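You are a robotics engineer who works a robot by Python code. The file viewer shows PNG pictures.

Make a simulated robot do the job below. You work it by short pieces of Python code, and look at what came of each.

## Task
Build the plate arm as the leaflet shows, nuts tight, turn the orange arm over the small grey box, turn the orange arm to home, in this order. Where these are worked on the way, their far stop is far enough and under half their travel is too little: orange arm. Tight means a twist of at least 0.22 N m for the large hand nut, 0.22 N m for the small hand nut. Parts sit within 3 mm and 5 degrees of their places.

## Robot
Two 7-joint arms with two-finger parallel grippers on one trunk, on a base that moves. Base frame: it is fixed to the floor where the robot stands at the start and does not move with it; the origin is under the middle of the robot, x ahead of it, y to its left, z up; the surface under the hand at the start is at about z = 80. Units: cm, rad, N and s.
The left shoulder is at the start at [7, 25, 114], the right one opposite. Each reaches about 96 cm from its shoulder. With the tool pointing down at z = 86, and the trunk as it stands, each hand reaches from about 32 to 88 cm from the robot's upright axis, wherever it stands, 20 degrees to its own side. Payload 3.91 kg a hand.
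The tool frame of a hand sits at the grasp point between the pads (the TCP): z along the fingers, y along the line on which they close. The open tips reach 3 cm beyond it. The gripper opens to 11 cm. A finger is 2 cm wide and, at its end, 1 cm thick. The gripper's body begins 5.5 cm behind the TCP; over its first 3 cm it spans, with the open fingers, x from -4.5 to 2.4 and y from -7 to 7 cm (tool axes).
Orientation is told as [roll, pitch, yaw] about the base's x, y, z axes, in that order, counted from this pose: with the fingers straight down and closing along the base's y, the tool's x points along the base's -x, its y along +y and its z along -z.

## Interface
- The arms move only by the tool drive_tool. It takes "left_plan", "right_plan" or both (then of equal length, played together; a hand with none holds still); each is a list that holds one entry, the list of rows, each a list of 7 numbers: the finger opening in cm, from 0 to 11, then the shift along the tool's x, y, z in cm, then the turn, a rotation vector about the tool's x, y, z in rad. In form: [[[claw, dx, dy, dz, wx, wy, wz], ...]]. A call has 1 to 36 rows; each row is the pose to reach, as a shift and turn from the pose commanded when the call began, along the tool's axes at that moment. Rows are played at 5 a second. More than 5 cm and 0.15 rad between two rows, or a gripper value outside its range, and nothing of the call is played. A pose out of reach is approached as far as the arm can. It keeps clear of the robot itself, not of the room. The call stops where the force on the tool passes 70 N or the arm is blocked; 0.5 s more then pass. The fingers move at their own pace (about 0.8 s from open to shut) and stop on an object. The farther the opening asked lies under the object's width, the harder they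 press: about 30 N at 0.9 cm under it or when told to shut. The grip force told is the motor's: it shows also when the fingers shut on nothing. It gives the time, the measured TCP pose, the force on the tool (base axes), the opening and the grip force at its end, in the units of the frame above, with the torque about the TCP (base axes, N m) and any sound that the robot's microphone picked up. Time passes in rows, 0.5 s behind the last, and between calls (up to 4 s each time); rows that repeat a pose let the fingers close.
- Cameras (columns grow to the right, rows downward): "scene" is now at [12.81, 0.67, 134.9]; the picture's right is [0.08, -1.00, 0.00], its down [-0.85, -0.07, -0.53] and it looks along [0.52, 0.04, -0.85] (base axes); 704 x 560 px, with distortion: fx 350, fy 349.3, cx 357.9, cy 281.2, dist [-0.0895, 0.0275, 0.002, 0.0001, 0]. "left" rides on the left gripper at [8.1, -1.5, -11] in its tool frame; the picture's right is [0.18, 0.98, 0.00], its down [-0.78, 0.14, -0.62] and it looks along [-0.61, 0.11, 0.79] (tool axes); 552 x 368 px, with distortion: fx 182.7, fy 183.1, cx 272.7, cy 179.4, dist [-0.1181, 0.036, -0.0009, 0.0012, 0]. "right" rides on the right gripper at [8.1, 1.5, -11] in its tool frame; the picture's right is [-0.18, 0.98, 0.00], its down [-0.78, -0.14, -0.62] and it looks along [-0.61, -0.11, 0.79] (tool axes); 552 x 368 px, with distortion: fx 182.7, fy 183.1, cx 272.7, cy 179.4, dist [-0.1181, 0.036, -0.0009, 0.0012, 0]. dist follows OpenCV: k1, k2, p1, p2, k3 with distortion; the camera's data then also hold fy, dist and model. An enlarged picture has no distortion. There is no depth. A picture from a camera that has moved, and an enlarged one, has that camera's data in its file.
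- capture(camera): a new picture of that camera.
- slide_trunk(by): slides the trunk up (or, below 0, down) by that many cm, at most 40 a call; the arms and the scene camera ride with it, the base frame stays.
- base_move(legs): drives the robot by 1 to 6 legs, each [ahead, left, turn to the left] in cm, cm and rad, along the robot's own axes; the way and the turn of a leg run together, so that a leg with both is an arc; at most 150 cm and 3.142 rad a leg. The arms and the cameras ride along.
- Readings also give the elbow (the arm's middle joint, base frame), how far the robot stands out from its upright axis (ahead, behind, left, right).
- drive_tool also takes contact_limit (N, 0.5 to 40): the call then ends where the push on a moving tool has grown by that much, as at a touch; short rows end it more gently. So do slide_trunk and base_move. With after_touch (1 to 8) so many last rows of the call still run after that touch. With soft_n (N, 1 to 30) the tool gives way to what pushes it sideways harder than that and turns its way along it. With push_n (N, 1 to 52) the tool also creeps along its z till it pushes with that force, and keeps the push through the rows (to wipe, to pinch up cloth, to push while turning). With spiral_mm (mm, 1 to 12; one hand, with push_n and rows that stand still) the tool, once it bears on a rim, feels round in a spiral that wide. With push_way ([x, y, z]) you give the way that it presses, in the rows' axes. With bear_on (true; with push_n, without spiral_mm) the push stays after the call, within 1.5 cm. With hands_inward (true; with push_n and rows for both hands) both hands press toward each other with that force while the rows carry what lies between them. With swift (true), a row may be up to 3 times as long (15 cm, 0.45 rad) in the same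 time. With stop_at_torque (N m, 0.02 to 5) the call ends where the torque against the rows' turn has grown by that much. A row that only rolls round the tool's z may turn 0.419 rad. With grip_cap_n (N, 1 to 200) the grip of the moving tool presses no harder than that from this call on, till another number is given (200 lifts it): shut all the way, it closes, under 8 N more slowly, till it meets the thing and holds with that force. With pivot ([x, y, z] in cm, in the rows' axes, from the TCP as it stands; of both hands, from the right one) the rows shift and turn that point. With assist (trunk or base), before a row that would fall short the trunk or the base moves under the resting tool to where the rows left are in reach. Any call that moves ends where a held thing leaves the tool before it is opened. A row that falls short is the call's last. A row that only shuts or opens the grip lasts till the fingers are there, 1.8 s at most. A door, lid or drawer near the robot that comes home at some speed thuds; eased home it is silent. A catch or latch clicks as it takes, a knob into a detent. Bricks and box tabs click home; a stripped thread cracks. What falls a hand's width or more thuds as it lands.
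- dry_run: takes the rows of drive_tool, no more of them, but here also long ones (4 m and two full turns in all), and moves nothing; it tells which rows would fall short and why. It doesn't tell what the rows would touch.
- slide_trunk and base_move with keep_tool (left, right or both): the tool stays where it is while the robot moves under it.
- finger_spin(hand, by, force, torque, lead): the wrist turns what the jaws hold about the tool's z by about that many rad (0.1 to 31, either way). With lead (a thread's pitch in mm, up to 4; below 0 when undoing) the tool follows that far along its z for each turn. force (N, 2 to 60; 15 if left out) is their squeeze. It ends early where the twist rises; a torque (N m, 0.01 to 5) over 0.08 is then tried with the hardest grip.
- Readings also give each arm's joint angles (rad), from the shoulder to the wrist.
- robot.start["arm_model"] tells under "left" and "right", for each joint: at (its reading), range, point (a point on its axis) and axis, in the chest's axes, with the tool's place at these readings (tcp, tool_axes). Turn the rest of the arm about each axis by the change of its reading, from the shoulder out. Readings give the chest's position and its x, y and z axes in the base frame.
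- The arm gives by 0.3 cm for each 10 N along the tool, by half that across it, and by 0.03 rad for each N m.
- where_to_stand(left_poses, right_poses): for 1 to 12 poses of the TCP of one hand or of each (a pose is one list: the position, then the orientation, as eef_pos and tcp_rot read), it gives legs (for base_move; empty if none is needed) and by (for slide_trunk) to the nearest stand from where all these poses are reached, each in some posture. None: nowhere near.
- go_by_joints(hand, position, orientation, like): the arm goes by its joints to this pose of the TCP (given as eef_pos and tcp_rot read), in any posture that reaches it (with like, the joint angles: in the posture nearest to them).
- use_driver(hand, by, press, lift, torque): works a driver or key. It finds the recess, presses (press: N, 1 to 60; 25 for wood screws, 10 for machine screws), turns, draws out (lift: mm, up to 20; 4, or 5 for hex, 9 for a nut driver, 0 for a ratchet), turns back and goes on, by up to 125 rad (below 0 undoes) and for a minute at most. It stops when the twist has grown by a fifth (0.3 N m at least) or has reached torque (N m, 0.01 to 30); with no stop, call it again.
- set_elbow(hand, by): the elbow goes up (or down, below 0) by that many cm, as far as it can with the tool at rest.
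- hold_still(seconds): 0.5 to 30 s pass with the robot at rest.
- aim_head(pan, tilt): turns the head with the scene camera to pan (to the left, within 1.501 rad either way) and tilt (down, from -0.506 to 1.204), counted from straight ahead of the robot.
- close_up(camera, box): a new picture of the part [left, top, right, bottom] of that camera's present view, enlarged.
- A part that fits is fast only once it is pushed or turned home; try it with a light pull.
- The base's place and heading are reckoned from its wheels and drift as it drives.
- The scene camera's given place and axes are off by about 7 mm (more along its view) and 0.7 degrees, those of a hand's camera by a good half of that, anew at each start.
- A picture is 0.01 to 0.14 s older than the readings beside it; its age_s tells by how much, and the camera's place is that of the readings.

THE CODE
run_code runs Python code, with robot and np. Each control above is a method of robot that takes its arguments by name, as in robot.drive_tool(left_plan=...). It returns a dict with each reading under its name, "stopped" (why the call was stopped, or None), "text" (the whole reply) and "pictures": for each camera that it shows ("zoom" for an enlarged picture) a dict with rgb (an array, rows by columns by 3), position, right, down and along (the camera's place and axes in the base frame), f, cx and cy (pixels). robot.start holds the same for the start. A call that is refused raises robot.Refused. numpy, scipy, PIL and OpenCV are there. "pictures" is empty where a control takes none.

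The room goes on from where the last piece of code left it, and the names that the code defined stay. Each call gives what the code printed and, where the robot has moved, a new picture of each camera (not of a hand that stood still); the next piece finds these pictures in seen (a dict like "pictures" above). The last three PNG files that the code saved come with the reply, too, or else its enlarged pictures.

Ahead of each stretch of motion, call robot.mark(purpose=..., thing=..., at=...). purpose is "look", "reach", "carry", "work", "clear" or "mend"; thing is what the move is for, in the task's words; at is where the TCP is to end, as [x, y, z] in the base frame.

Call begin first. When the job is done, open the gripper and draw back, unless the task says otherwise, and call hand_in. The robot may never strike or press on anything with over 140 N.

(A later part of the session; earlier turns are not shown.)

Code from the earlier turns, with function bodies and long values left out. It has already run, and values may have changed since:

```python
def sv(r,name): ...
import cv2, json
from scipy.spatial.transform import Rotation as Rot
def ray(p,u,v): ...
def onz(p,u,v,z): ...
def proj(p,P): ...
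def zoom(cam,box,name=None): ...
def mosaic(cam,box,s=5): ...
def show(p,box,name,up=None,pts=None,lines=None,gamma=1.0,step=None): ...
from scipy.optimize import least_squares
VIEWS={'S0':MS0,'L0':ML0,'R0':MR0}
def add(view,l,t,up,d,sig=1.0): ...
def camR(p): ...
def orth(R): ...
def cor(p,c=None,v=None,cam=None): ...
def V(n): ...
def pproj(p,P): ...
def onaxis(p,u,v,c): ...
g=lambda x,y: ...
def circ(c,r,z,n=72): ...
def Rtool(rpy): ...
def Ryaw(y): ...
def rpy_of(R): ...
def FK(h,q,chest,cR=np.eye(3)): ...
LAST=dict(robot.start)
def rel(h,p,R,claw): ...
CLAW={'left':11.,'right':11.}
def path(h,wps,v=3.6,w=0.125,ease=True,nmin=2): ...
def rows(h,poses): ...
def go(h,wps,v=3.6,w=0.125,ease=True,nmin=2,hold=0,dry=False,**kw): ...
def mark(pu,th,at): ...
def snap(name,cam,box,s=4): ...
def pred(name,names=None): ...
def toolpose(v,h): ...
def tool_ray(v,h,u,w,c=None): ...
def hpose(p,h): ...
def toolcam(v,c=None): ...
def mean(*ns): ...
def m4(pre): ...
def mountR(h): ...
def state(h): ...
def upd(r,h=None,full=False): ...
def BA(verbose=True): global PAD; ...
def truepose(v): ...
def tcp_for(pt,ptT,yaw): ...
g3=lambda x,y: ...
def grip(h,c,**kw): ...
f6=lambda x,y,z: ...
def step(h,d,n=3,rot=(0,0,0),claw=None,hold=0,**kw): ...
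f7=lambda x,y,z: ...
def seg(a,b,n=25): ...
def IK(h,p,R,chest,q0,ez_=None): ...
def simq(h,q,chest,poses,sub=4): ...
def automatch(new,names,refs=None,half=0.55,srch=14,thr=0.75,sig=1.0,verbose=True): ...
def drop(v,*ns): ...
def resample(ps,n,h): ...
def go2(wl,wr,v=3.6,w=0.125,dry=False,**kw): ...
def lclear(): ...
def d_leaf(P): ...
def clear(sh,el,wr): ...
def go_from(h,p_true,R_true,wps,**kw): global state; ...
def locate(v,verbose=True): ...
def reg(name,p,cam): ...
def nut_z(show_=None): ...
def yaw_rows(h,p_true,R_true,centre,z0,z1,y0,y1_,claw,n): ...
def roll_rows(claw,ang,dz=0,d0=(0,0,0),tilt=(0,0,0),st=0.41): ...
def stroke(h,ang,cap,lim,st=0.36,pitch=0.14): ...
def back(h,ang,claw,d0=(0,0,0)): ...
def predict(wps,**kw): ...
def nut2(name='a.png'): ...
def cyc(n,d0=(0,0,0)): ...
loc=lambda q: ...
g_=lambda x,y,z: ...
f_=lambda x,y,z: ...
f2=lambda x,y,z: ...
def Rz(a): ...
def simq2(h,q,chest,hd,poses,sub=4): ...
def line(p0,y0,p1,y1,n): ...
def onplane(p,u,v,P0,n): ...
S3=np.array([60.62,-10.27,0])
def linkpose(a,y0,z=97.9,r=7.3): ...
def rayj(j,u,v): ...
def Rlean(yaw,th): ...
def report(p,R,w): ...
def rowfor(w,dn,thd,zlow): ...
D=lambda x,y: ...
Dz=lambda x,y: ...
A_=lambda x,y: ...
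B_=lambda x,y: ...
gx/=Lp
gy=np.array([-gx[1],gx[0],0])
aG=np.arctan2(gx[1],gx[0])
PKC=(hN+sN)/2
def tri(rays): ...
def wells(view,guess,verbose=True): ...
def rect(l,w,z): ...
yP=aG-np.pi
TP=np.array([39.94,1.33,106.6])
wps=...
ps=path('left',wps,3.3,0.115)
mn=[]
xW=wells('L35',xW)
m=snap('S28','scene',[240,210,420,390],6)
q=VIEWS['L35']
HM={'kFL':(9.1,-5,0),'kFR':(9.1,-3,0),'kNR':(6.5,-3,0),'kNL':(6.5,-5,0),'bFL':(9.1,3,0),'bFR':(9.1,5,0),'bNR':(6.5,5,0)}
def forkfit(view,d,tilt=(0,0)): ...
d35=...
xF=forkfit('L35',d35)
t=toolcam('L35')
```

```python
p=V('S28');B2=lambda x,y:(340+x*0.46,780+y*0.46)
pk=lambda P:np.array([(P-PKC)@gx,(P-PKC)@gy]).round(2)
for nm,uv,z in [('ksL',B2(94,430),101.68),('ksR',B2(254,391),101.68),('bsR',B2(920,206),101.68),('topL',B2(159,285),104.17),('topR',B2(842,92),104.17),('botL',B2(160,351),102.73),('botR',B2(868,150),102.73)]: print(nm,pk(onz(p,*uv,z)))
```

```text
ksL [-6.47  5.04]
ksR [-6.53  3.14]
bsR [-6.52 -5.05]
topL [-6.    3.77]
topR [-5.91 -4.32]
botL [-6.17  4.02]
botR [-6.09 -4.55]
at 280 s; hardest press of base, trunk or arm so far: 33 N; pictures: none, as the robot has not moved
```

```python
step('left',[-0.225,-0.19,0.2],n=2,rot=(0,0,0.0125))
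m=snap('L36','left',[170,20,390,215],4)
def track(old,new,d,half=14,srch=30):
    a=cv2.cvtColor(VIEWS[old]['rgb'],cv2.COLOR_RGB2GRAY).astype(np.float32);b=cv2.cvtColor(VIEWS[new]['rgb'],cv2.COLOR_RGB2GRAY).astype(np.float32);out={}
    for n,(u,v) in d.items():
        T=cv2.getRectSubPix(a,(2*half+1,2*half+1),(u,v));S=cv2.getRectSubPix(b,(2*(half+srch)+1,)*2,(u,v))
        c=cv2.matchTemplate(S,T,cv2.TM_CCOEFF_NORMED);j,i=np.unravel_index(c.argmax(),c.shape)
        if c[j,i]>0.85 and 0<i<2*srch and 0<j<2*srch:
            dx=.5*(c[j,i-1]-c[j,i+1])/(c[j,i-1]-2*c[j,i]+c[j,i+1]);dy=.5*(c[j-1,i]-c[j+1,i])/(c[j-1,i]-2*c[j,i]+c[j+1,i]);out[n]=(u+i-srch+dx,v+j-srch+dy)
    return out
d36=track('L35','L36',{n:d35[n] for n in ['kFL','kFR','kNL','bFL','bFR','bNR']});print(d36);xF=forkfit('L36',d36)
show(m,[250,0,1000,480],'a.png',gamma=0.8,pts=list(d36.values()))
m=snap('S29','scene',[275,310,375,375],6);show(m,[0,0,m['rgb'].shape[1],m['rgb'].shape[0]],'b.png',gamma=0.7);print(m['rgb'].shape)
```

```text
t 280.7 stopped: None | left [ 39.998   1.315 106.464] [-0.003 -0.001 -3.017] F [-0.7, -0.1, 0.0] T [-0.02, 0.01, -0.03] w 8.04 g 17.9
   q [1.63, 0.616, -1.857, 2.304, 1.438, -1.354, -1.087] elbow [50.28, 35.8, 134.05] chest [0.34, -0.17, 132.36] read [39.96, 1.23, 106.3]
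    left joints allow a turn about the tool's z of: [1.92, -4.189] / hardest press of base, trunk or arm so far: 33 N
{'kFL': (np.float64(305.93637697696687), np.float64(32.53768101334572)), 'kFR': (np.float64(439.8021984288469), np.float64(65.51428724639118)), 'kNL': (np.float64(307.3754122555256), np.float64(245.89410664141178)), 'bFL': (np.float64(824.7639271467924), np.float64(159.53240201175214)), 'bFR': (np.float64(942.4145024523139), np.float64(186.98847265839578)), 'bNR': (np.float64(869.4210498332977), np.float64(365.43028485774994))}
res [-1.  -0.5  2.8 -0.1 -0.5  1.6 -0.1 -1.4  0.2 -0.2 -1.6  0.8] pocket [-0.114  0.018  4.025] -0.13 | minus plate [0.   0.03] angle 0.08 floor below plate bottom 1.32
(554, 693, 3)
at 281 s; hardest press of base, trunk or arm so far: 33 N; pictures: scene, a.png, b.png
```

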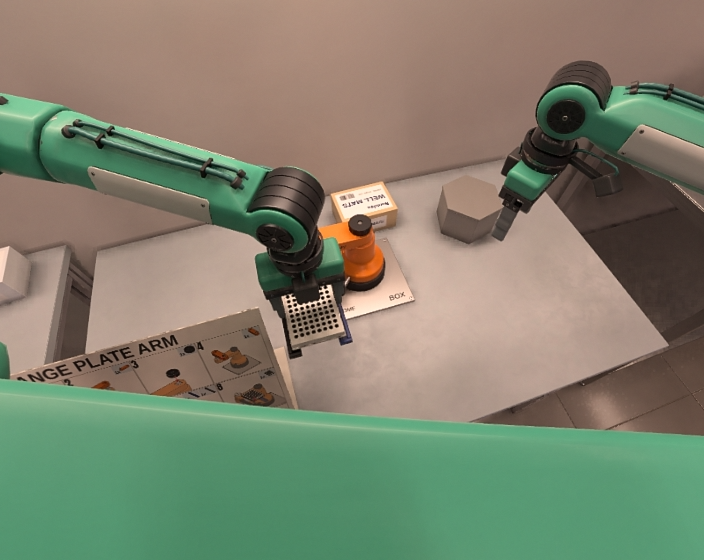

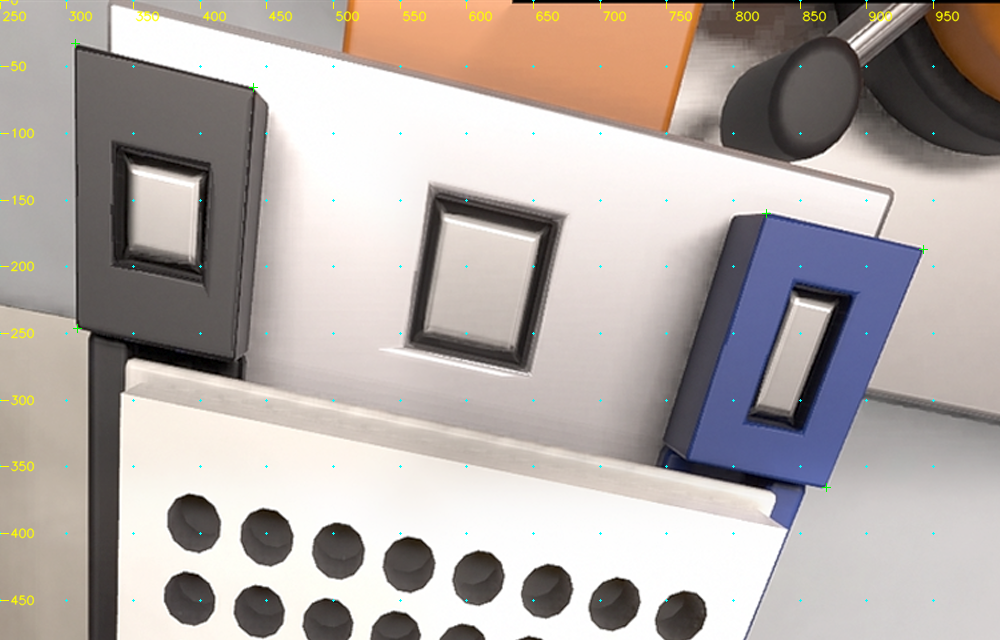

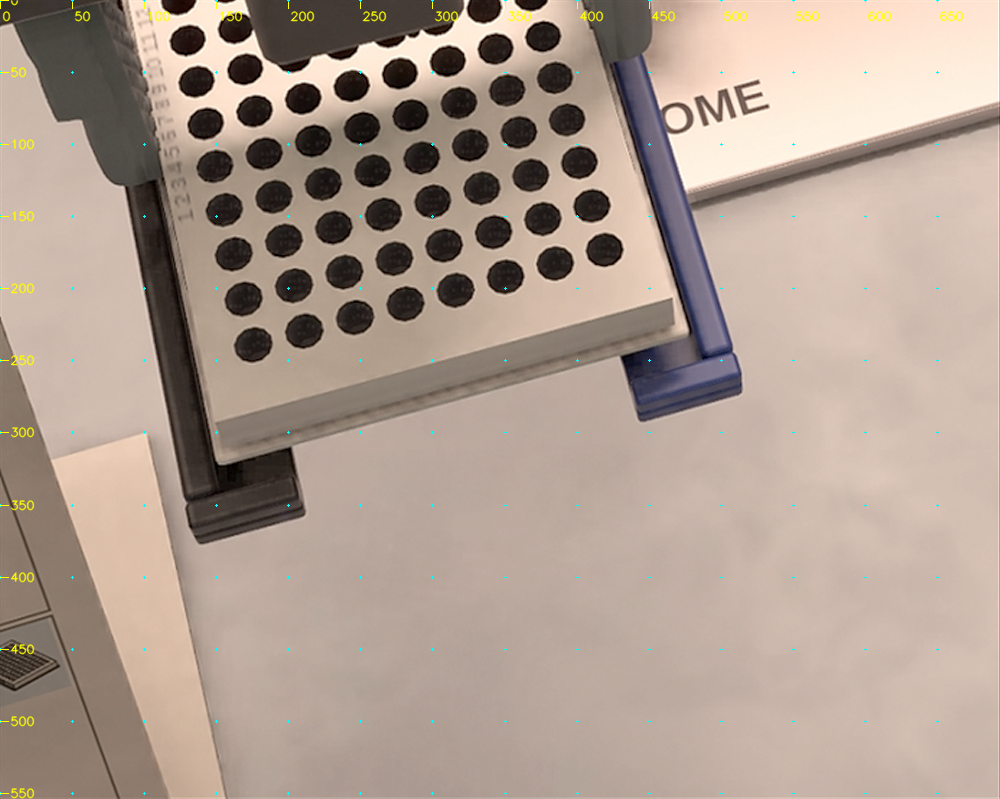

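```python
rs=[[7.45,0,0.02*min(1,z/0.5),z,0,0,0] for z in (0.3,0.6,0.85,1.05,1.22,1.36)]
r=robot.drive_tool(left_plan=[rs],contact_limit=3);upd(r,'left')
m=snap('L37','left',[170,10,390,215],4);xW=wells('L37',xW)
show(m,[250,0,1050,560],'a.png',gamma=0.8);print(m['cx'],m['cy'],VIEWS['L36']['cx'],VIEWS['L36']['cy'])
m=snap('S30','scene',[275,310,375,375],6);show(m,[50,50,600,420],'b.png',gamma=0.7)
m=snap('R26','right',[440,110,552,215],6);show(m,[0,0,m['rgb'].shape[1],m['rgb'].shape[0]],'c.png',gamma=0.7)
```

```text
t 282.6 stopped: stopped in row 6 (left hand): the force on the tool changed by as much as was asked; the commanded pose now lies on the row's line, as far along as the tool got | left [ 39.957   1.078 105.177] [-0.003  0.001 -3.016] F [0.7, 0.4, 0.6] T [0.0, -0.01, 0.02] w 8.04 g 18.1
   q [1.607, 0.607, -1.871, 2.293, 1.405, -1.344, -1.084] elbow [50.62, 35.34, 132.99] chest [0.34, -0.17, 132.35] read [40.04, 1.16, 105.19]
    left joints allow a turn about the tool's z of: [1.92, -4.189] / hardest press of base, trunk or arm so far: 33 N / stopped in row 6 (left hand): the force on the tool changed by as much as was asked; the commanded pose now lies on the row's line, as far along as the tool got
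L37 89 wells rms 0.34 centre [-0.116 -0.013  2.29 ] rot deg [-0.216 -0.313 -0.209]
527.7049180327868 791.1580327868851 530.3414910349167 760.1101604278074
at 283 s; hardest press of base, trunk or arm so far: 33 N; pictures: scene, left, a.png, b.png, c.png
```

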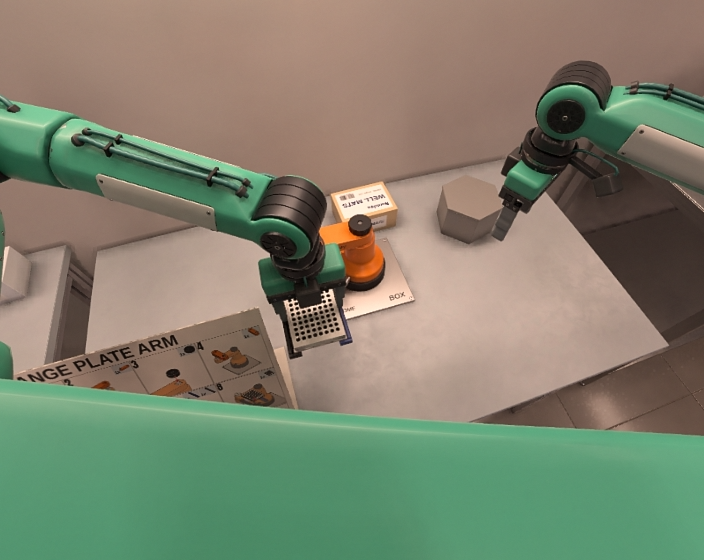

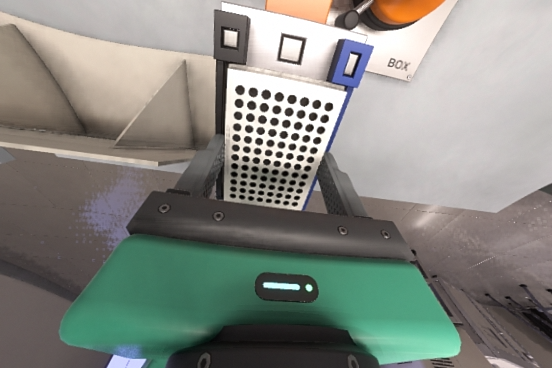

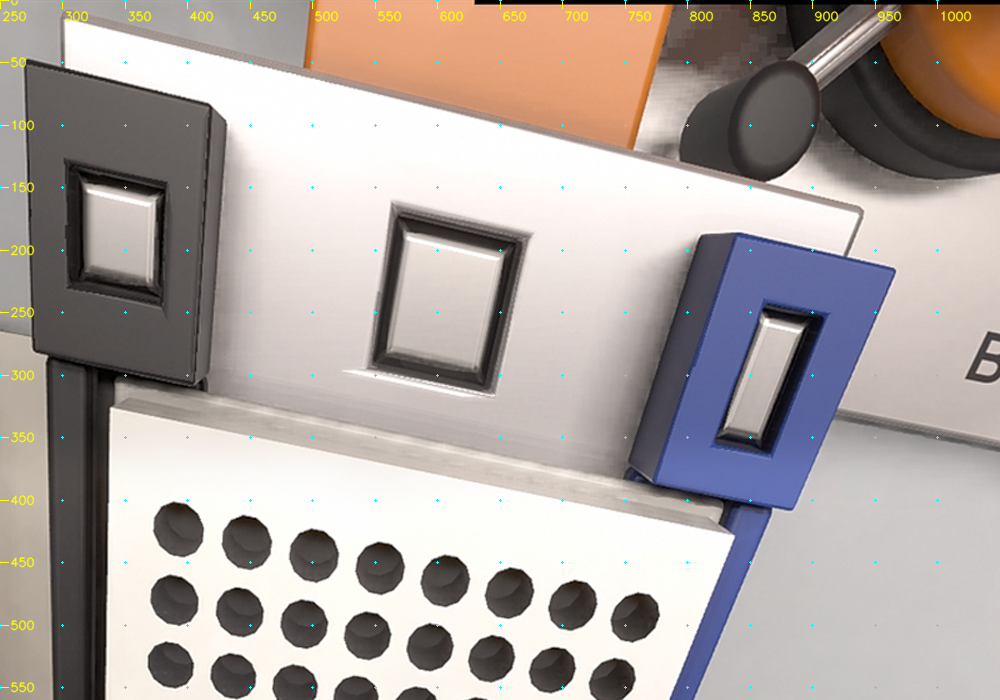

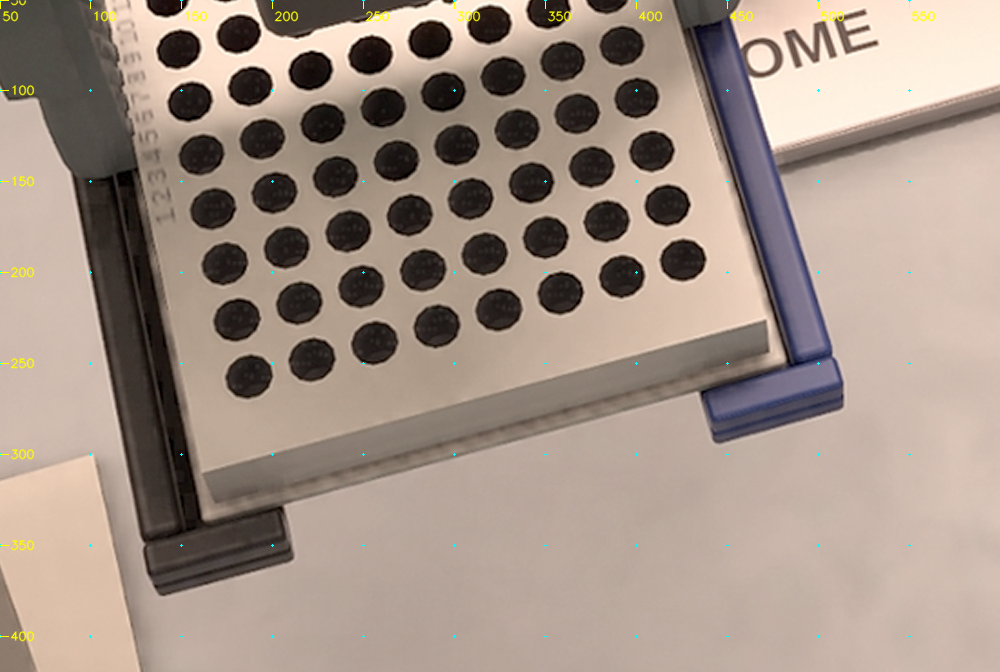

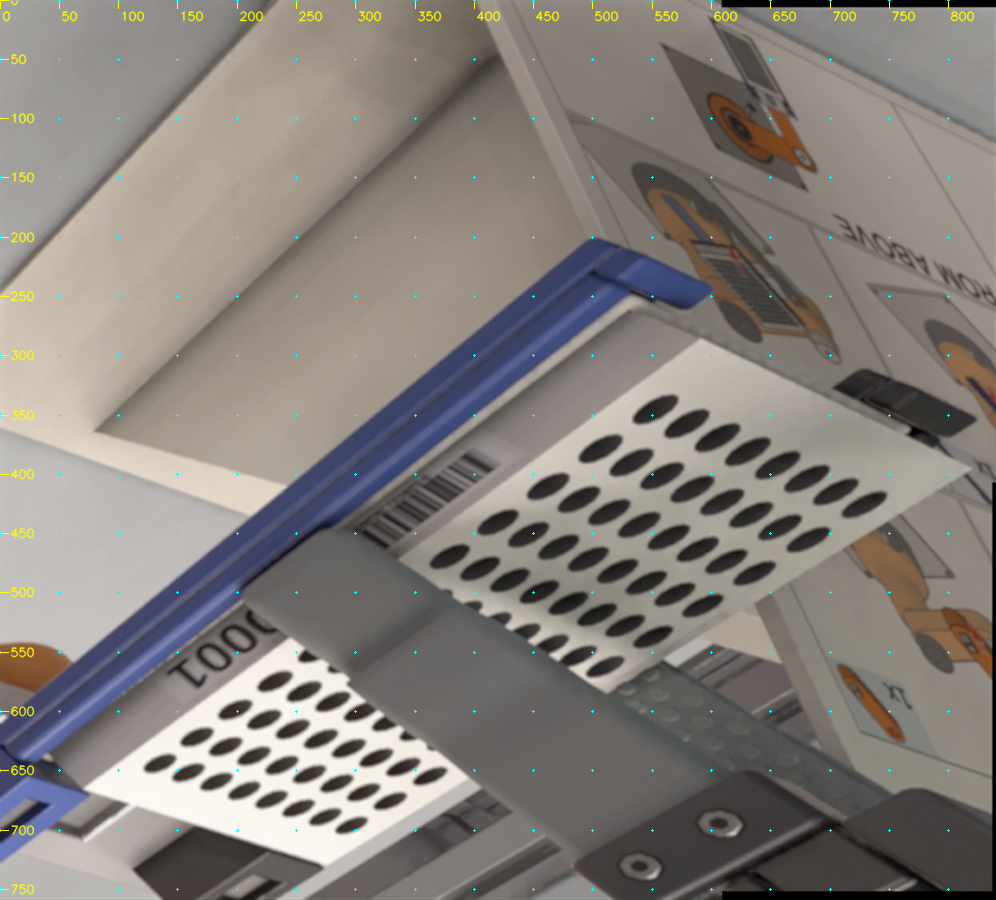

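```python
E=lambda x,y:(250+x/1.25,y/1.25)
xF=forkfit('L37',{'kFL':E(24.5,58.5),'kFR':E(211,103),'kNR':E(194,385),'kNL':E(33,352),'bFL':E(738,233),'bFR':E(897,268),'bNR':E(793,510)})
```

```text
res [-0.8 -1.   1.8  0.2  1.3  1.4 -0.5  0.6 -1.1 -2.5  0.1  0.6 -0.8  1. ] pocket [-0.107 -0.112  2.816] -0.22 | minus plate [ 0.01 -0.1 ] angle -0.01 floor below plate bottom 0.11
at 283 s; hardest press of base, trunk or arm so far: 33 N; pictures: none, as the robot has not moved
```

```python
mark('clear','well plate',[55,31,113])
p0,R0_=state('left');CLAW['left']=8.8
ps=path('left',[(p0+[0.1,0,3.2],-3.016,8.8),(p0+[1.6,0.3,7.0],-3.0,8.8),([48,11,114],-2.7,8.8),([55,31,113],-2.2,8.8)],v=3.4,w=0.125)
print([round(float(d_leaf(p+np.array([[x,y,z] for x in(-1,0,1) for y in(-5.9,5.9) for z in(3,1.5,0,-2,-4)])@R.T).min()),1) for p,R,c in ps])
rs=[[7.45,0,-0.04,0.06,0,0,0],[8.8,0,-0.04,0.06,0,0,0]]+rows('left',ps)[0]
r=robot.drive_tool(left_plan=[rs]);upd(r,'left')
m=snap('S31','scene',[240,210,420,390],6);automatch('S31',['sFR','sNR'],refs=['S27'],srch=25);locate('S31')
show(m,[0,0,m['rgb'].shape[1],m['rgb'].shape[0]],'b.png',gamma=0.8)
m=snap('R27','right',[440,110,552,215],6);show(m,[0,0,m['rgb'].shape[1],m['rgb'].shape[0]],'c.png',gamma=0.7)
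```

```text
[1.8, 1.9, 3.4, 4.4, 5.7, 6.9, 8.0, 9.2, 10.3, 11.4, 12.4, 13.3, 13.9, 14.1]
t 286.5 stopped: None | left [ 54.908  31.303 112.747] [ 0.    -0.001 -2.204] F [0.1, 0.2, 0.6] T [0.03, 0.0, 0.0] w 8.82 g 0.1
   q [1.728, 1.408, -1.77, 2.07, 1.571, -1.517, -1.311] elbow [29.91, 59.23, 133.83] chest [0.44, -0.04, 132.83] read [54.88, 31.31, 112.76]
    left joints allow a turn about the tool's z of: [1.571, -4.189] / hardest press of base, trunk or arm so far: 33 N
sFR S27 0.98 [-1.9 -0. ]; sNR S27 0.94 [-1.9  0.3]; 
S31 res [ 0.2  0.2  0.1 -0.2] corr [ 0.017 -0.002 -0.   ] [ 0.002  0.036 -0.   ]
at 286 s; hardest press of base, trunk or arm so far: 33 N; pictures: scene, left, b.png, c.png
```

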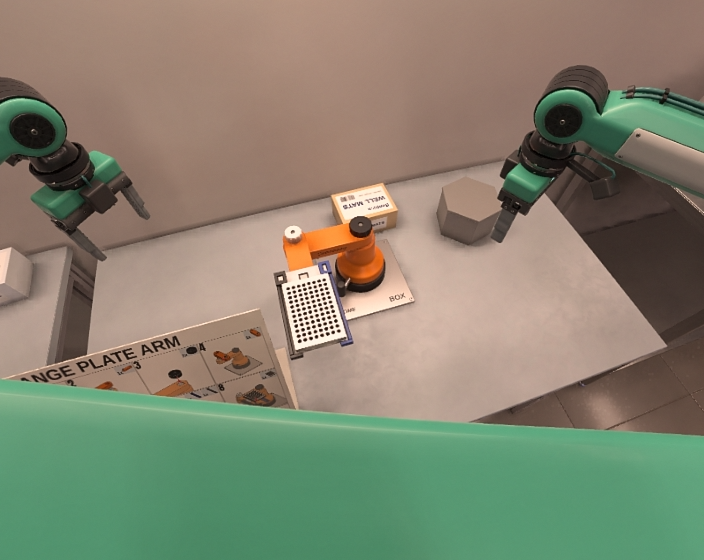

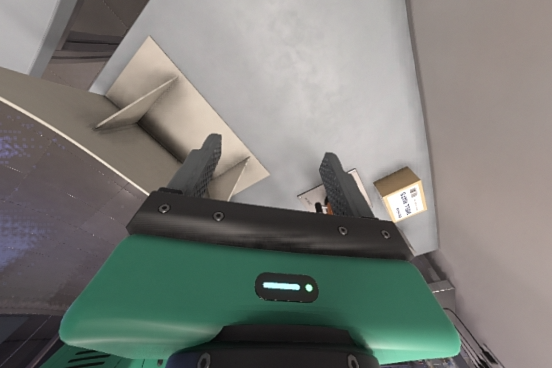

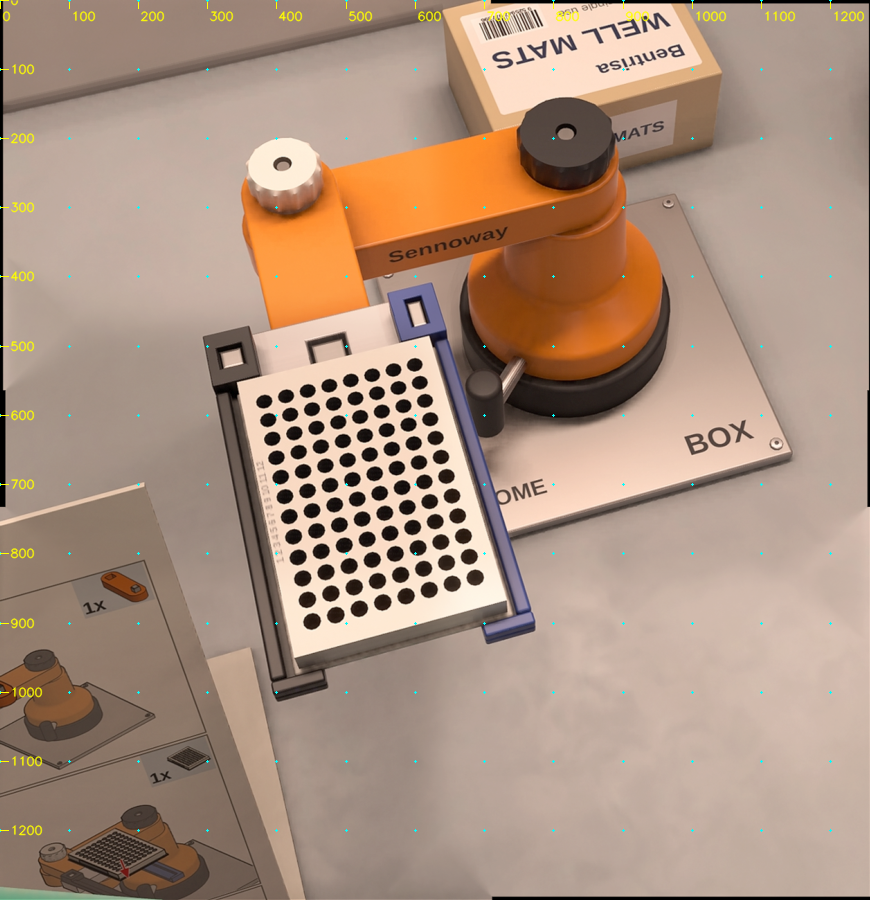

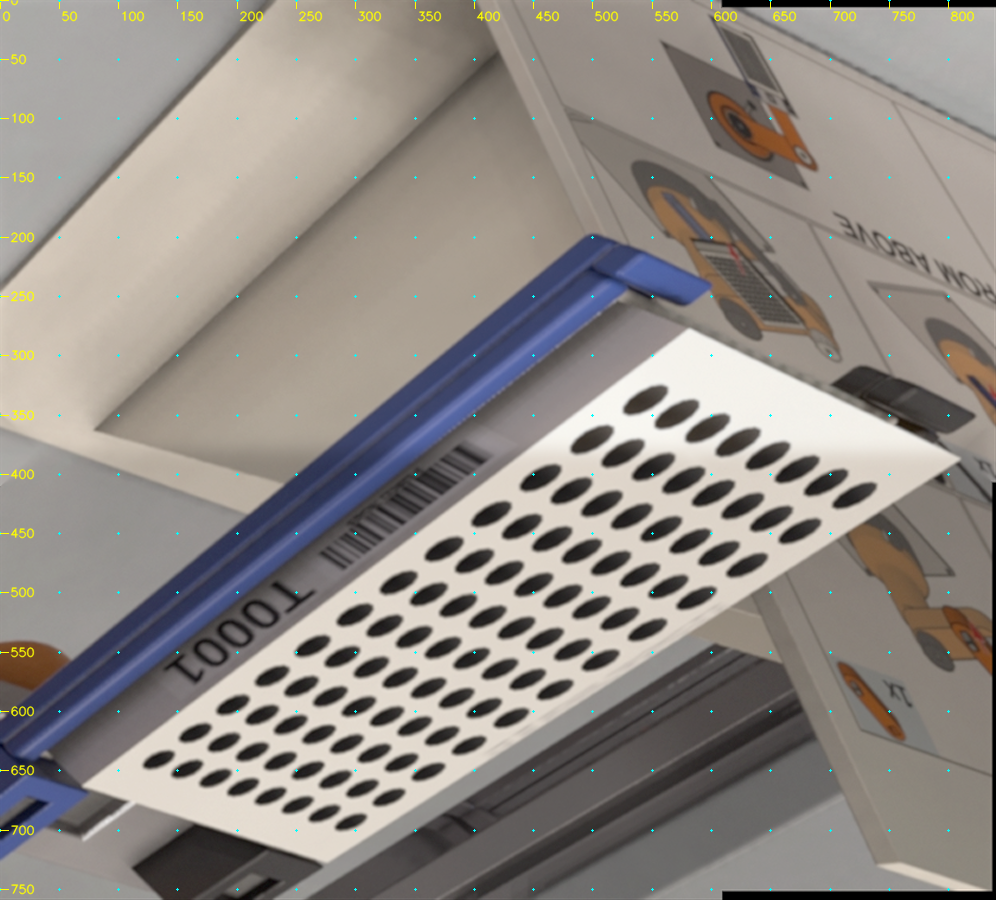

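```python
def wells_w(view,guess):
    t=V(view);g=cv2.cvtColor(VIEWS[view]['rgb'],cv2.COLOR_RGB2GRAY)
    G=np.array([[(i-5.5)*0.9,(j-3.5)*0.9,0] for i in range(12) for j in range(8)]);x=np.array(guess,float)
    W=lambda x,G:x[:3]+Rot.from_euler('xyz',x[3:]).apply(G)
    for it in range(4):
        s=40;X,Y=np.meshgrid((np.arange(12*s)-6*s+.5)/s,(np.arange(8*s)-4*s+.5)/s,indexing='ij')
        uv=pproj(t,W(x,np.c_[X.ravel(),Y.ravel(),0*X.ravel()])).astype(np.float32)
        im=cv2.remap(g,uv[:,0].reshape(X.shape),uv[:,1].reshape(X.shape),cv2.INTER_LINEAR).astype(float)
        ob=[];ok=[]
        for n,P in enumerate(G):
            i0,j0=int((P[0]+6)*s),int((P[1]+4)*s);w=im[i0-18:i0+18,j0-18:j0+18];hi=np.percentile(w,90);lo=np.percentile(w,15)
            mk=w<lo+0.6*(hi-lo)
            if hi-lo<35 or not 300<mk.sum()<750: continue
            ii,jj=np.nonzero(mk);Q=np.array([(i0-18+ii.mean()+.5)/s-6,(j0-18+jj.mean()+.5)/s-4,0]);ob.append(pproj(t,W(x,Q[None]))[0]);ok.append(n)
        ob=np.array(ob);sol=least_squares(lambda x:(pproj(t,W(x,G[ok]))-ob).ravel(),x,loss='soft_l1');x=sol.x
    print(view,len(ok),'wells rms %.2f'%sol.fun.std(),'centre',x[:3],'rpy deg',np.degrees(x[3:]));return x
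xP=wells_w('S31',[PKC[0],PKC[1],102.7,0,0,aG])
p=V('S31');RP=Rot.from_euler('xyz',xP[3:]).as_matrix()
W=lambda A:xP[:3]+np.array(A,float)@RP.T
L=[pproj(p,W(rect(6.15,4.05,0)))]
for s in(-1,1):
    L.append(pproj(p,W([[6.5,3*s,-0.42],[9.1,3*s,-0.42],[9.1,5*s,-0.42],[6.5,5*s,-0.42]])))
    L.append(pproj(p,W([[-6.5,3.08*s,-1.04],[-6.5,5*s,-1.04],[-6.95,5*s,-1.04],[-6.95,3.08*s,-1.04],[-6.5,3.08*s,-1.04]])))
show(VIEWS['S31'],[260,380,820,1030],'a.png',gamma=0.7,lines=L)
```

```text
S31 96 wells rms 0.06 centre [ 40.031   1.019 102.763] rpy deg [ 0.037 -0.611  7.432]
at 286 s; hardest press of base, trunk or arm so far: 33 N; pictures: a.png
```

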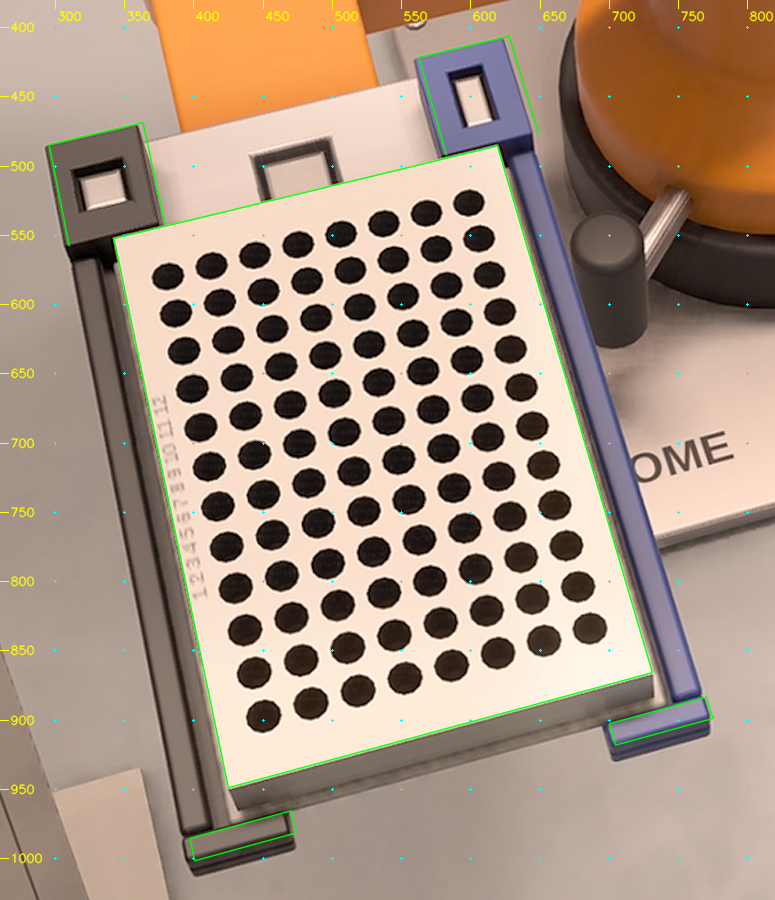

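```python
m=snap('S32','scene',[340,165,510,320],4);automatch('S32',['sFR','sNR'],refs=['S27'],srch=25);locate('S32');show(m,[0,0,m['rgb'].shape[1],m['rgb'].shape[0]],'a.png');print(m['rgb'].shape)
m=snap('R28','right',[150,100,400,215],4);automatch('R28',['sFR','sNR','sNL'],srch=25);show(m,[0,0,m['rgb'].shape[1],m['rgb'].shape[0]],'b.png',pts=list(pred('R28',['sFR','sNR','sNL']).values()));print(m['rgb'].shape)
```

```text
sFR S27 0.89 [-1.5 -0.3]; sNR S27 0.92 [-1.5 -0.1]; 
S32 res [ 0.3  0.1  0.2 -0.1] corr [ 0.018  0.003 -0.001] [-0.006  0.039  0.002]
(901, 1070, 3)

(649, 1322, 3)
at 286 s; hardest press of base, trunk or arm so far: 33 N; pictures: a.png, b.png
```

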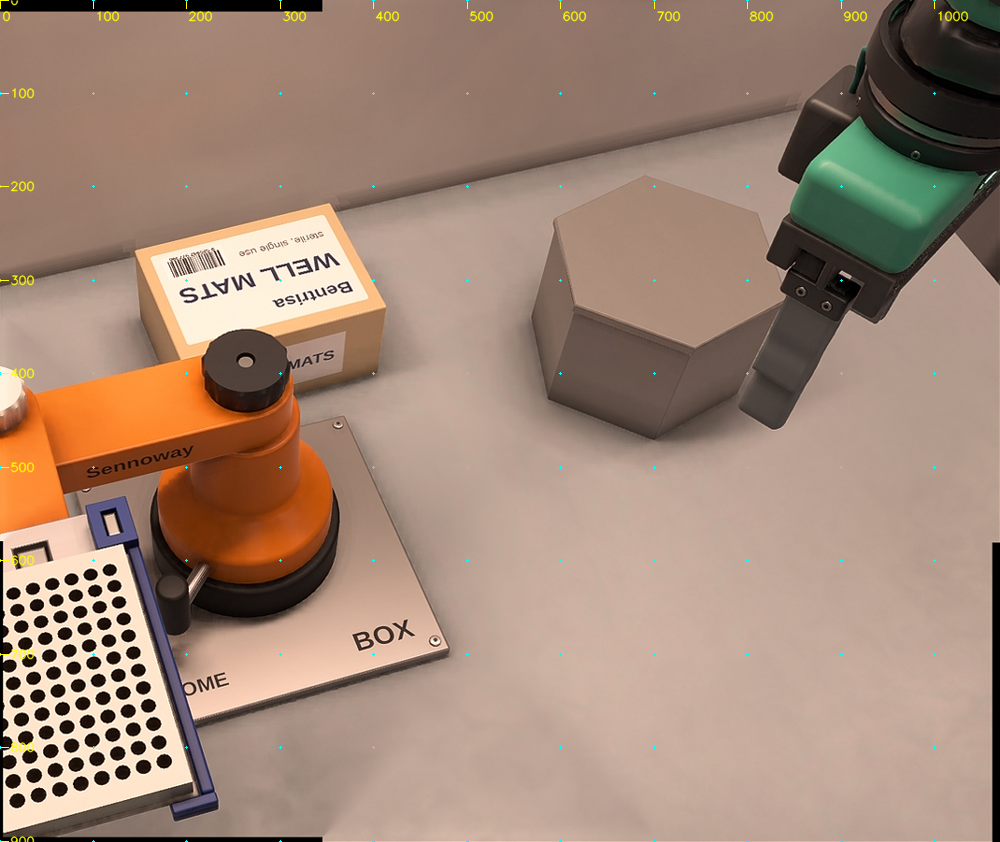

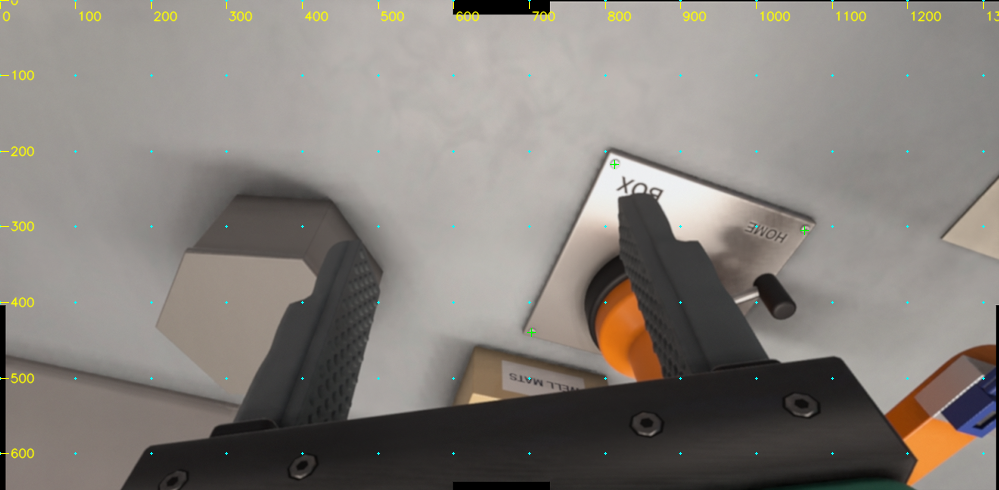

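```python
p=V('S32');k=1.07
bot=[onz(p,*D(*q),80.05) for q in [(531,318),(549,399),(654,438)]];HC=bot[0]+bot[2]-bot[1];print(bot,HC)
for z in (88,89,90): print(z,[onz(p,*D(*q),z).round(1) for q in [(553,220),(574,306),(692,348)]])
d=HC-S3;print('box r %.1f ang %.1f'%(np.hypot(*d[:2]),np.degrees(np.arctan2(d[1],d[0]))%360));d=xP[:3]-S3;print('plate r %.1f ang %.1f'%(np.hypot(*d[:2]),np.degrees(np.arctan2(d[1],d[0]))))
p=V('S31');k=1257/870
for nm,uv,z in [('wn',(282.5,163.5),100.85),('bn',(566,132.5),98.5),('A',(340,164),96.8),('B',(510,129),96.8),('C',(356,249),96.8),('D',(530,210),96.8)]: print(nm,onz(p,*D(*uv),z))
aL=aG+np.pi/2;rL=9.0;zL=98.1
def lp(a,z=zL): return np.array([S3[0]+rL*np.cos(aL+a),S3[1]+rL*np.sin(aL+a),z])
yL=aL-np.pi
wps=[([53,-19,111.5],-0.45,7.5),(lp(0,108)+[-0.3,-1.5,0],yL+0.08,7.5),(lp(0,102.5),yL,7.5)]
ps=go('right',wps,dry=True,w=0.135);o=simq2('right',LAST['right_joint angles'],np.array(LAST['chest position']),-0.236,ps);print(o[-1][0],o[-1][1][3],lp(0),yL)
```

```text
[array([ 77.438, -34.958,  80.05 ]), array([ 69.575, -34.092,  80.05 ]), array([ 64.959, -40.459,  80.05 ])] [ 72.821 -41.324  80.05 ]
88 [array([ 79.3, -35.5,  88. ]), array([ 71.1, -34.6,  88. ]), array([ 66.2, -41.3,  88. ])]
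89 [array([ 78.3, -35. ,  89. ]), array([ 70.2, -34.1,  89. ]), array([ 65.4, -40.7,  89. ])]
90 [array([ 77.3, -34.5,  90. ]), array([ 69.3, -33.6,  90. ]), array([ 64.5, -40.1,  90. ])]
box r 33.4 ang 291.4
plate r 23.5 ang 151.3
wn [ 58.716   3.536 100.85 ]
bn [ 60.575 -10.305  98.5  ]
A [61.76   1.105 96.8  ]
B [62.734 -7.736 96.8  ]
C [56.27   0.747 96.8  ]
D [57.336 -7.985 96.8  ]
19 every row is in reach
[ 1.298 -0.018 -1.5    1.268  1.291 -1.562  2.479] [ 39.079 -32.311 122.389] [59.43  -1.349 98.1  ] -1.4381376616739197
at 286 s; hardest press of base, trunk or arm so far: 33 N; pictures: scene
```

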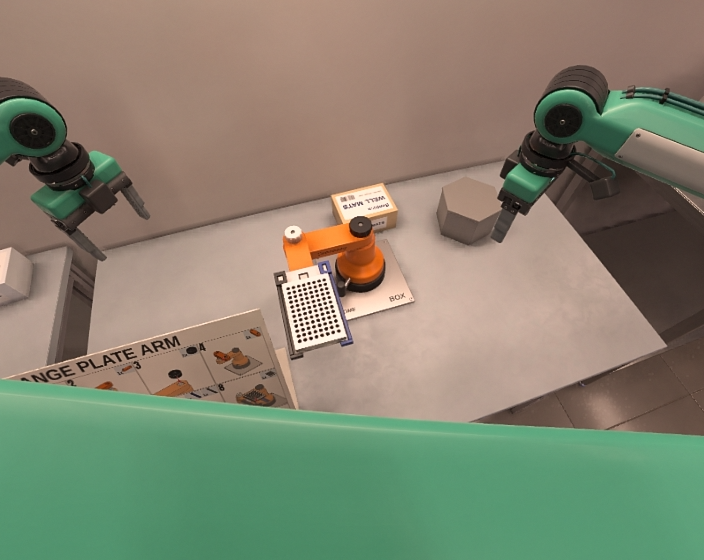

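```python
wps=[([53,-19,111.5],-0.45,7.7),(lp(0,107.5)+[-0.3,-1.2,0],yL+0.06,7.7),(lp(0,103),yL,7.7),(lp(0),yL,7.7)]
mark('reach','orange arm',lp(0))
go('right',wps,w=0.135)
m=snap('R29','right',[170,20,390,215],4);show(m,[0,0,m['rgb'].shape[1],m['rgb'].shape[0]],'a.png');print(m['rgb'].shape)
m=snap('S33','scene',[240,170,420,370],4);show(m,[0,0,m['rgb'].shape[1],m['rgb'].shape[0]],'b.png');print(m['rgb'].shape)
```

```text
t 291.1 stopped: None | right [59.504 -1.383 97.886] [ 0.002 -0.001 -1.435] F [-0.6, 0.4, 0.4] T [-0.02, 0.0, -0.01] w 7.68 g 0.2
   q [1.241, -0.016, -1.525, 1.248, 1.236, -1.511, 2.468] elbow [38.34, -32.11, 120.3] chest [0.59, 0.15, 132.73] read [59.42, -1.38, 97.84]
    right joints allow a turn about the tool's z of: [0.524, -5.411] / hardest press of base, trunk or arm so far: 33 N
(968, 1119, 3)
(981, 1081, 3)
at 291 s; hardest press of base, trunk or arm so far: 33 N; pictures: scene, right, a.png, b.png
```

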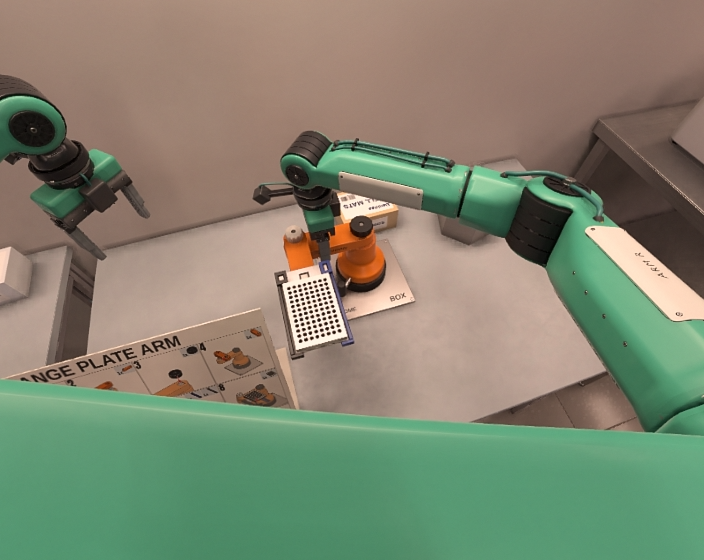

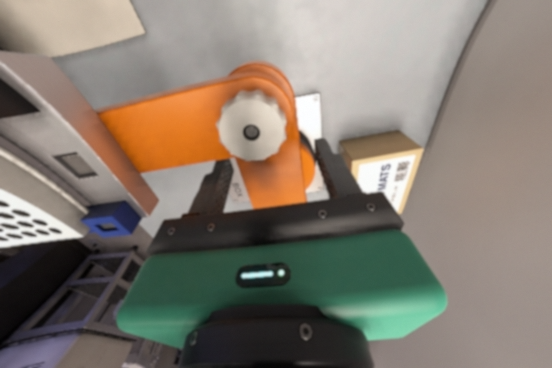

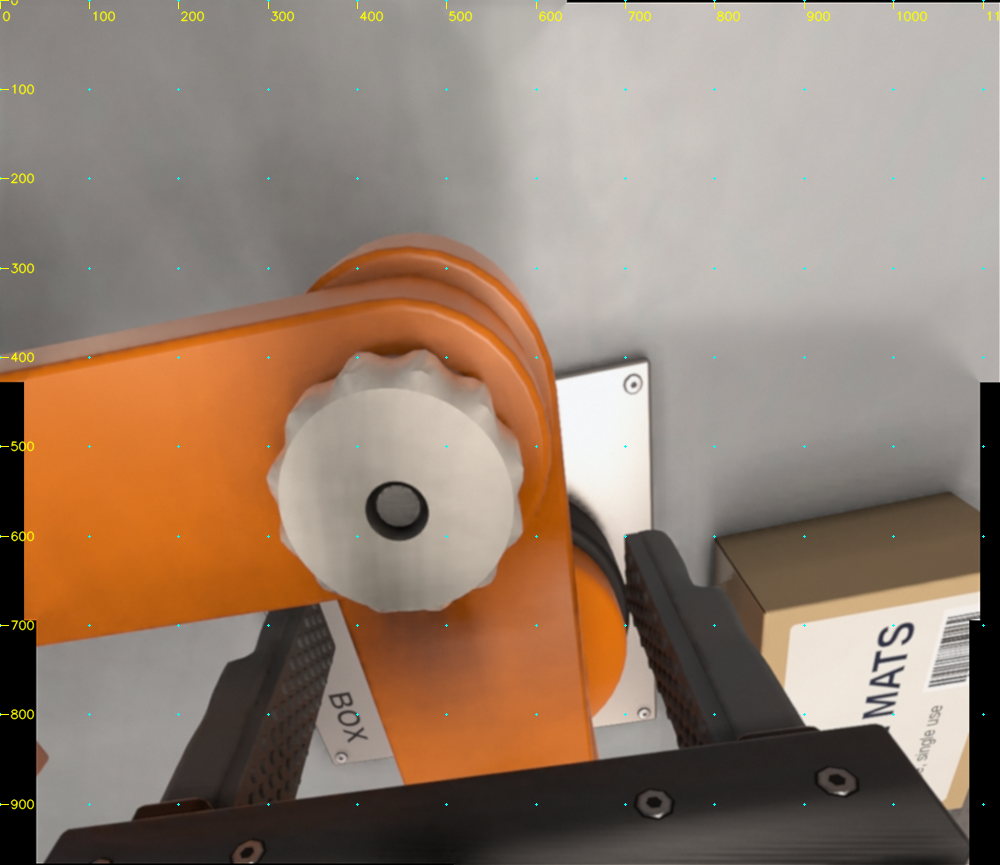

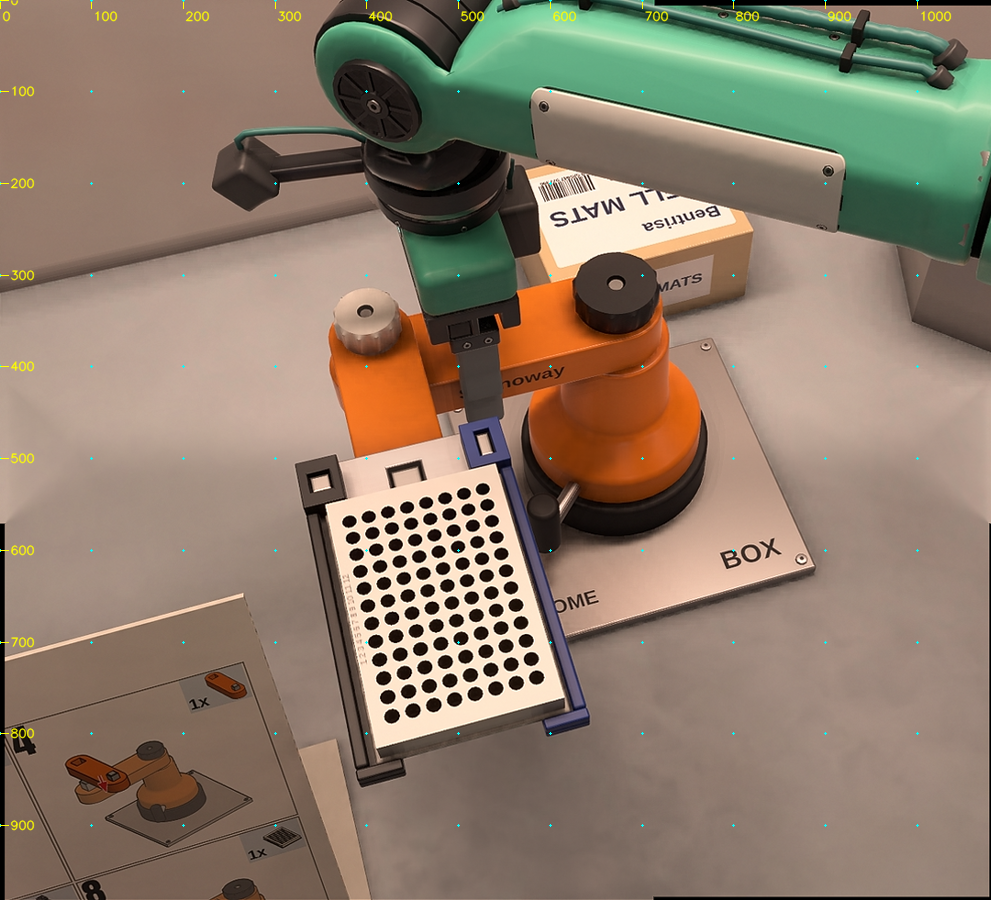

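```python
k=1.119
add('R29',0,0,1/k,{'sFL':(633,384.5),'sFR':(644,714),'sNR':(341.5,758)});tp=locate('R29');print(tp[0],rpy_of(tp[1]))
t=toolcam('R29');zt_=tp[0][2]
wn=onz(t,*D(397,511),zt_-100.85);print('white nut',wn)
e1=[onz(t,*D(*q),zt_-96.8) for q in [(340,602),(405,784)]];e2=[onz(t,*D(*q),zt_-96.8) for q in [(566,500),(590,762)]];print(e1,e2)
piv=tp[1].T@(np.array([S3[0],S3[1],zt_])-tp[0]);print('pivot in tool',piv,'link length',np.linalg.norm((wn-piv)[:2]))
```

```text
R29 res [ 0.3 -0.2  0.3  0.3 -0.6  0.1] corr [ 0.046  0.032 -0.094] [-0.129  0.069  0.155]
[59.567 -1.378 97.999] [ 0.004 -0.004 -1.437]
white nut [ 4.939 -0.195 -2.851]
[array([ 1.389, -2.758,  1.199]), array([-4.674, -2.734,  1.199])] [array([2.894, 2.459, 1.199]), array([-4.738,  2.454,  1.199])]
pivot in tool [-8.952 -0.145  0.033] link length 13.891611554411247
at 291 s; hardest press of base, trunk or arm so far: 33 N; pictures: none, as the robot has not moved
```

```python
def arcrows(angs,piv,claw,r=9.0):
    return [[claw,float(piv[0]+r*np.cos(a)),float(piv[1]-r*np.sin(a)),0,0,0,float(-a)] for a in angs]
angs=[0,0.015,0.05]+list(np.linspace(0.05,1.9,17)[1:])+list(np.linspace(1.9,2.38,17)[1:])
rs=arcrows(angs,[-9.0,-0.15],5.55);rs[0][0]=6.2;rs[1][0]=5.55;print(len(rs))
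print(robot.dry_run(right_plan=[rs])['text'])
mark('work','orange arm',lp(2.45))
r=robot.drive_tool(right_plan=[rs],contact_limit=8);CLAW['right']=5.55;upd(r,'right')
```

```text
35
every row is in reach
t 298.1 stopped: stopped in row 17 (right hand): the force on the tool changed by as much as was asked; the commanded pose now lies on the row's line, as far along as the tool got | right [ 51.701 -11.778  98.152] [ 0.003 -0.002  0.138] F [-0.3, 0.4, 0.0] T [-0.02, -0.02, -0.03] w 5.56 g 0.1
   q [1.332, 0.311, -1.681, 1.682, 1.319, -1.41, 1.033] elbow [35.31, -44.81, 123.27] chest [0.46, -0.06, 132.66] read [51.7, -11.64, 98.0]
    right joints allow a turn about the tool's z of: [2.269, -4.014] / heard: click / hardest press of base, trunk or arm so far: 33 N / stopped in row 17 (right hand): the force on the tool changed by as much as was asked; the commanded pose now lies on the row's line, as far along as the tool got
at 298 s; hardest press of base, trunk or arm so far: 33 N; pictures: scene, right
```

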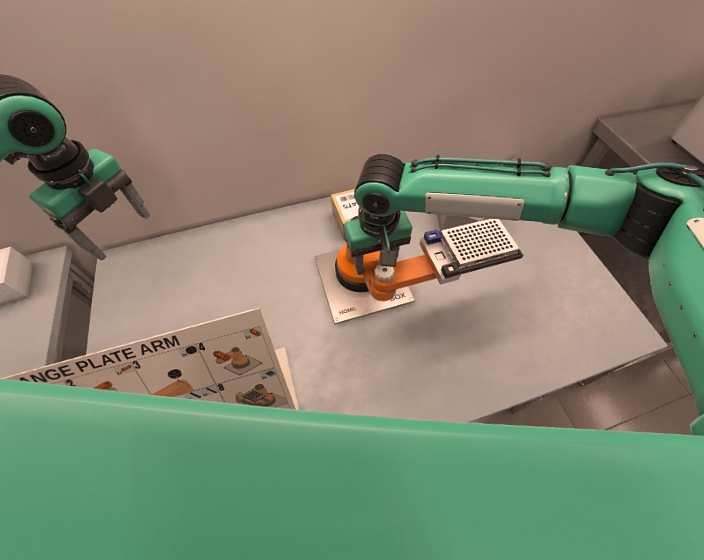

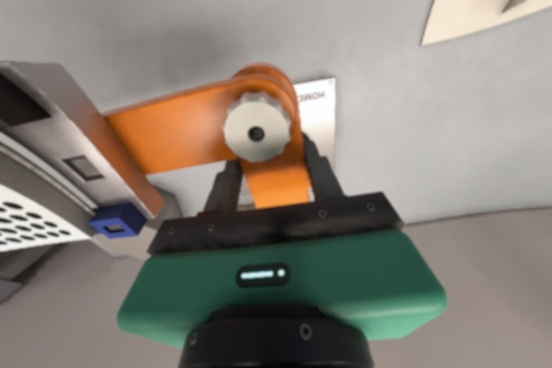

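```python
m=snap('S34','scene',[305,190,545,335],5);show(m,[0,0,m['rgb'].shape[1],m['rgb'].shape[0]],'a.png',gamma=0.8);print(m['rgb'].shape)
automatch('S34',['sFR','sNR','sNL','sFL'],refs=['S27','S13','S24'],srch=25);locate('S34')
def plate_at(view,a):
    c=S3+Rz(a)@(np.r_[xP[:2],0]-S3);x=wells_w(view,[c[0],c[1],102.7,0,-0.01,xP[5]+a]);d=x[:3]-S3;d0=xP[:3]-S3
    print('turned %.2f deg, radius %.2f (was %.2f), plate yaw change %.2f'%(np.degrees(np.arctan2(d[1],d[0])-np.arctan2(d0[1],d0[0]))%360,np.hypot(*d[:2]),np.hypot(*d0[:2]),np.degrees(x[5]-xP[5])));return x
x34=plate_at('S34',np.radians(90.5))
m=snap('R30','right',[170,20,390,215],4);show(m,[0,0,m['rgb'].shape[1],m['rgb'].shape[0]],'b.png')
m=snap('L38','left',[270,140,460,260],4);show(m,[0,0,m['rgb'].shape[1],m['rgb'].shape[0]],'c.png')
```

```text
(955, 1330, 3)
sNR S27 0.93 [-2.6 -0. ]; sNL S13 0.90 [-2. -0.]; 
S34 res [ 0.5 -0.  -0.1  0. ] corr [ 0.024  0.    -0.004] [-0.001  0.05  -0.002]
S34 96 wells rms 0.02 centre [ 49.703 -31.112 102.798] rpy deg [ 0.024 -0.508 98.392]
turned 91.09 deg, radius 23.53 (was 23.48), plate yaw change 90.96
at 298 s; hardest press of base, trunk or arm so far: 33 N; pictures: a.png, b.png, c.png
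```

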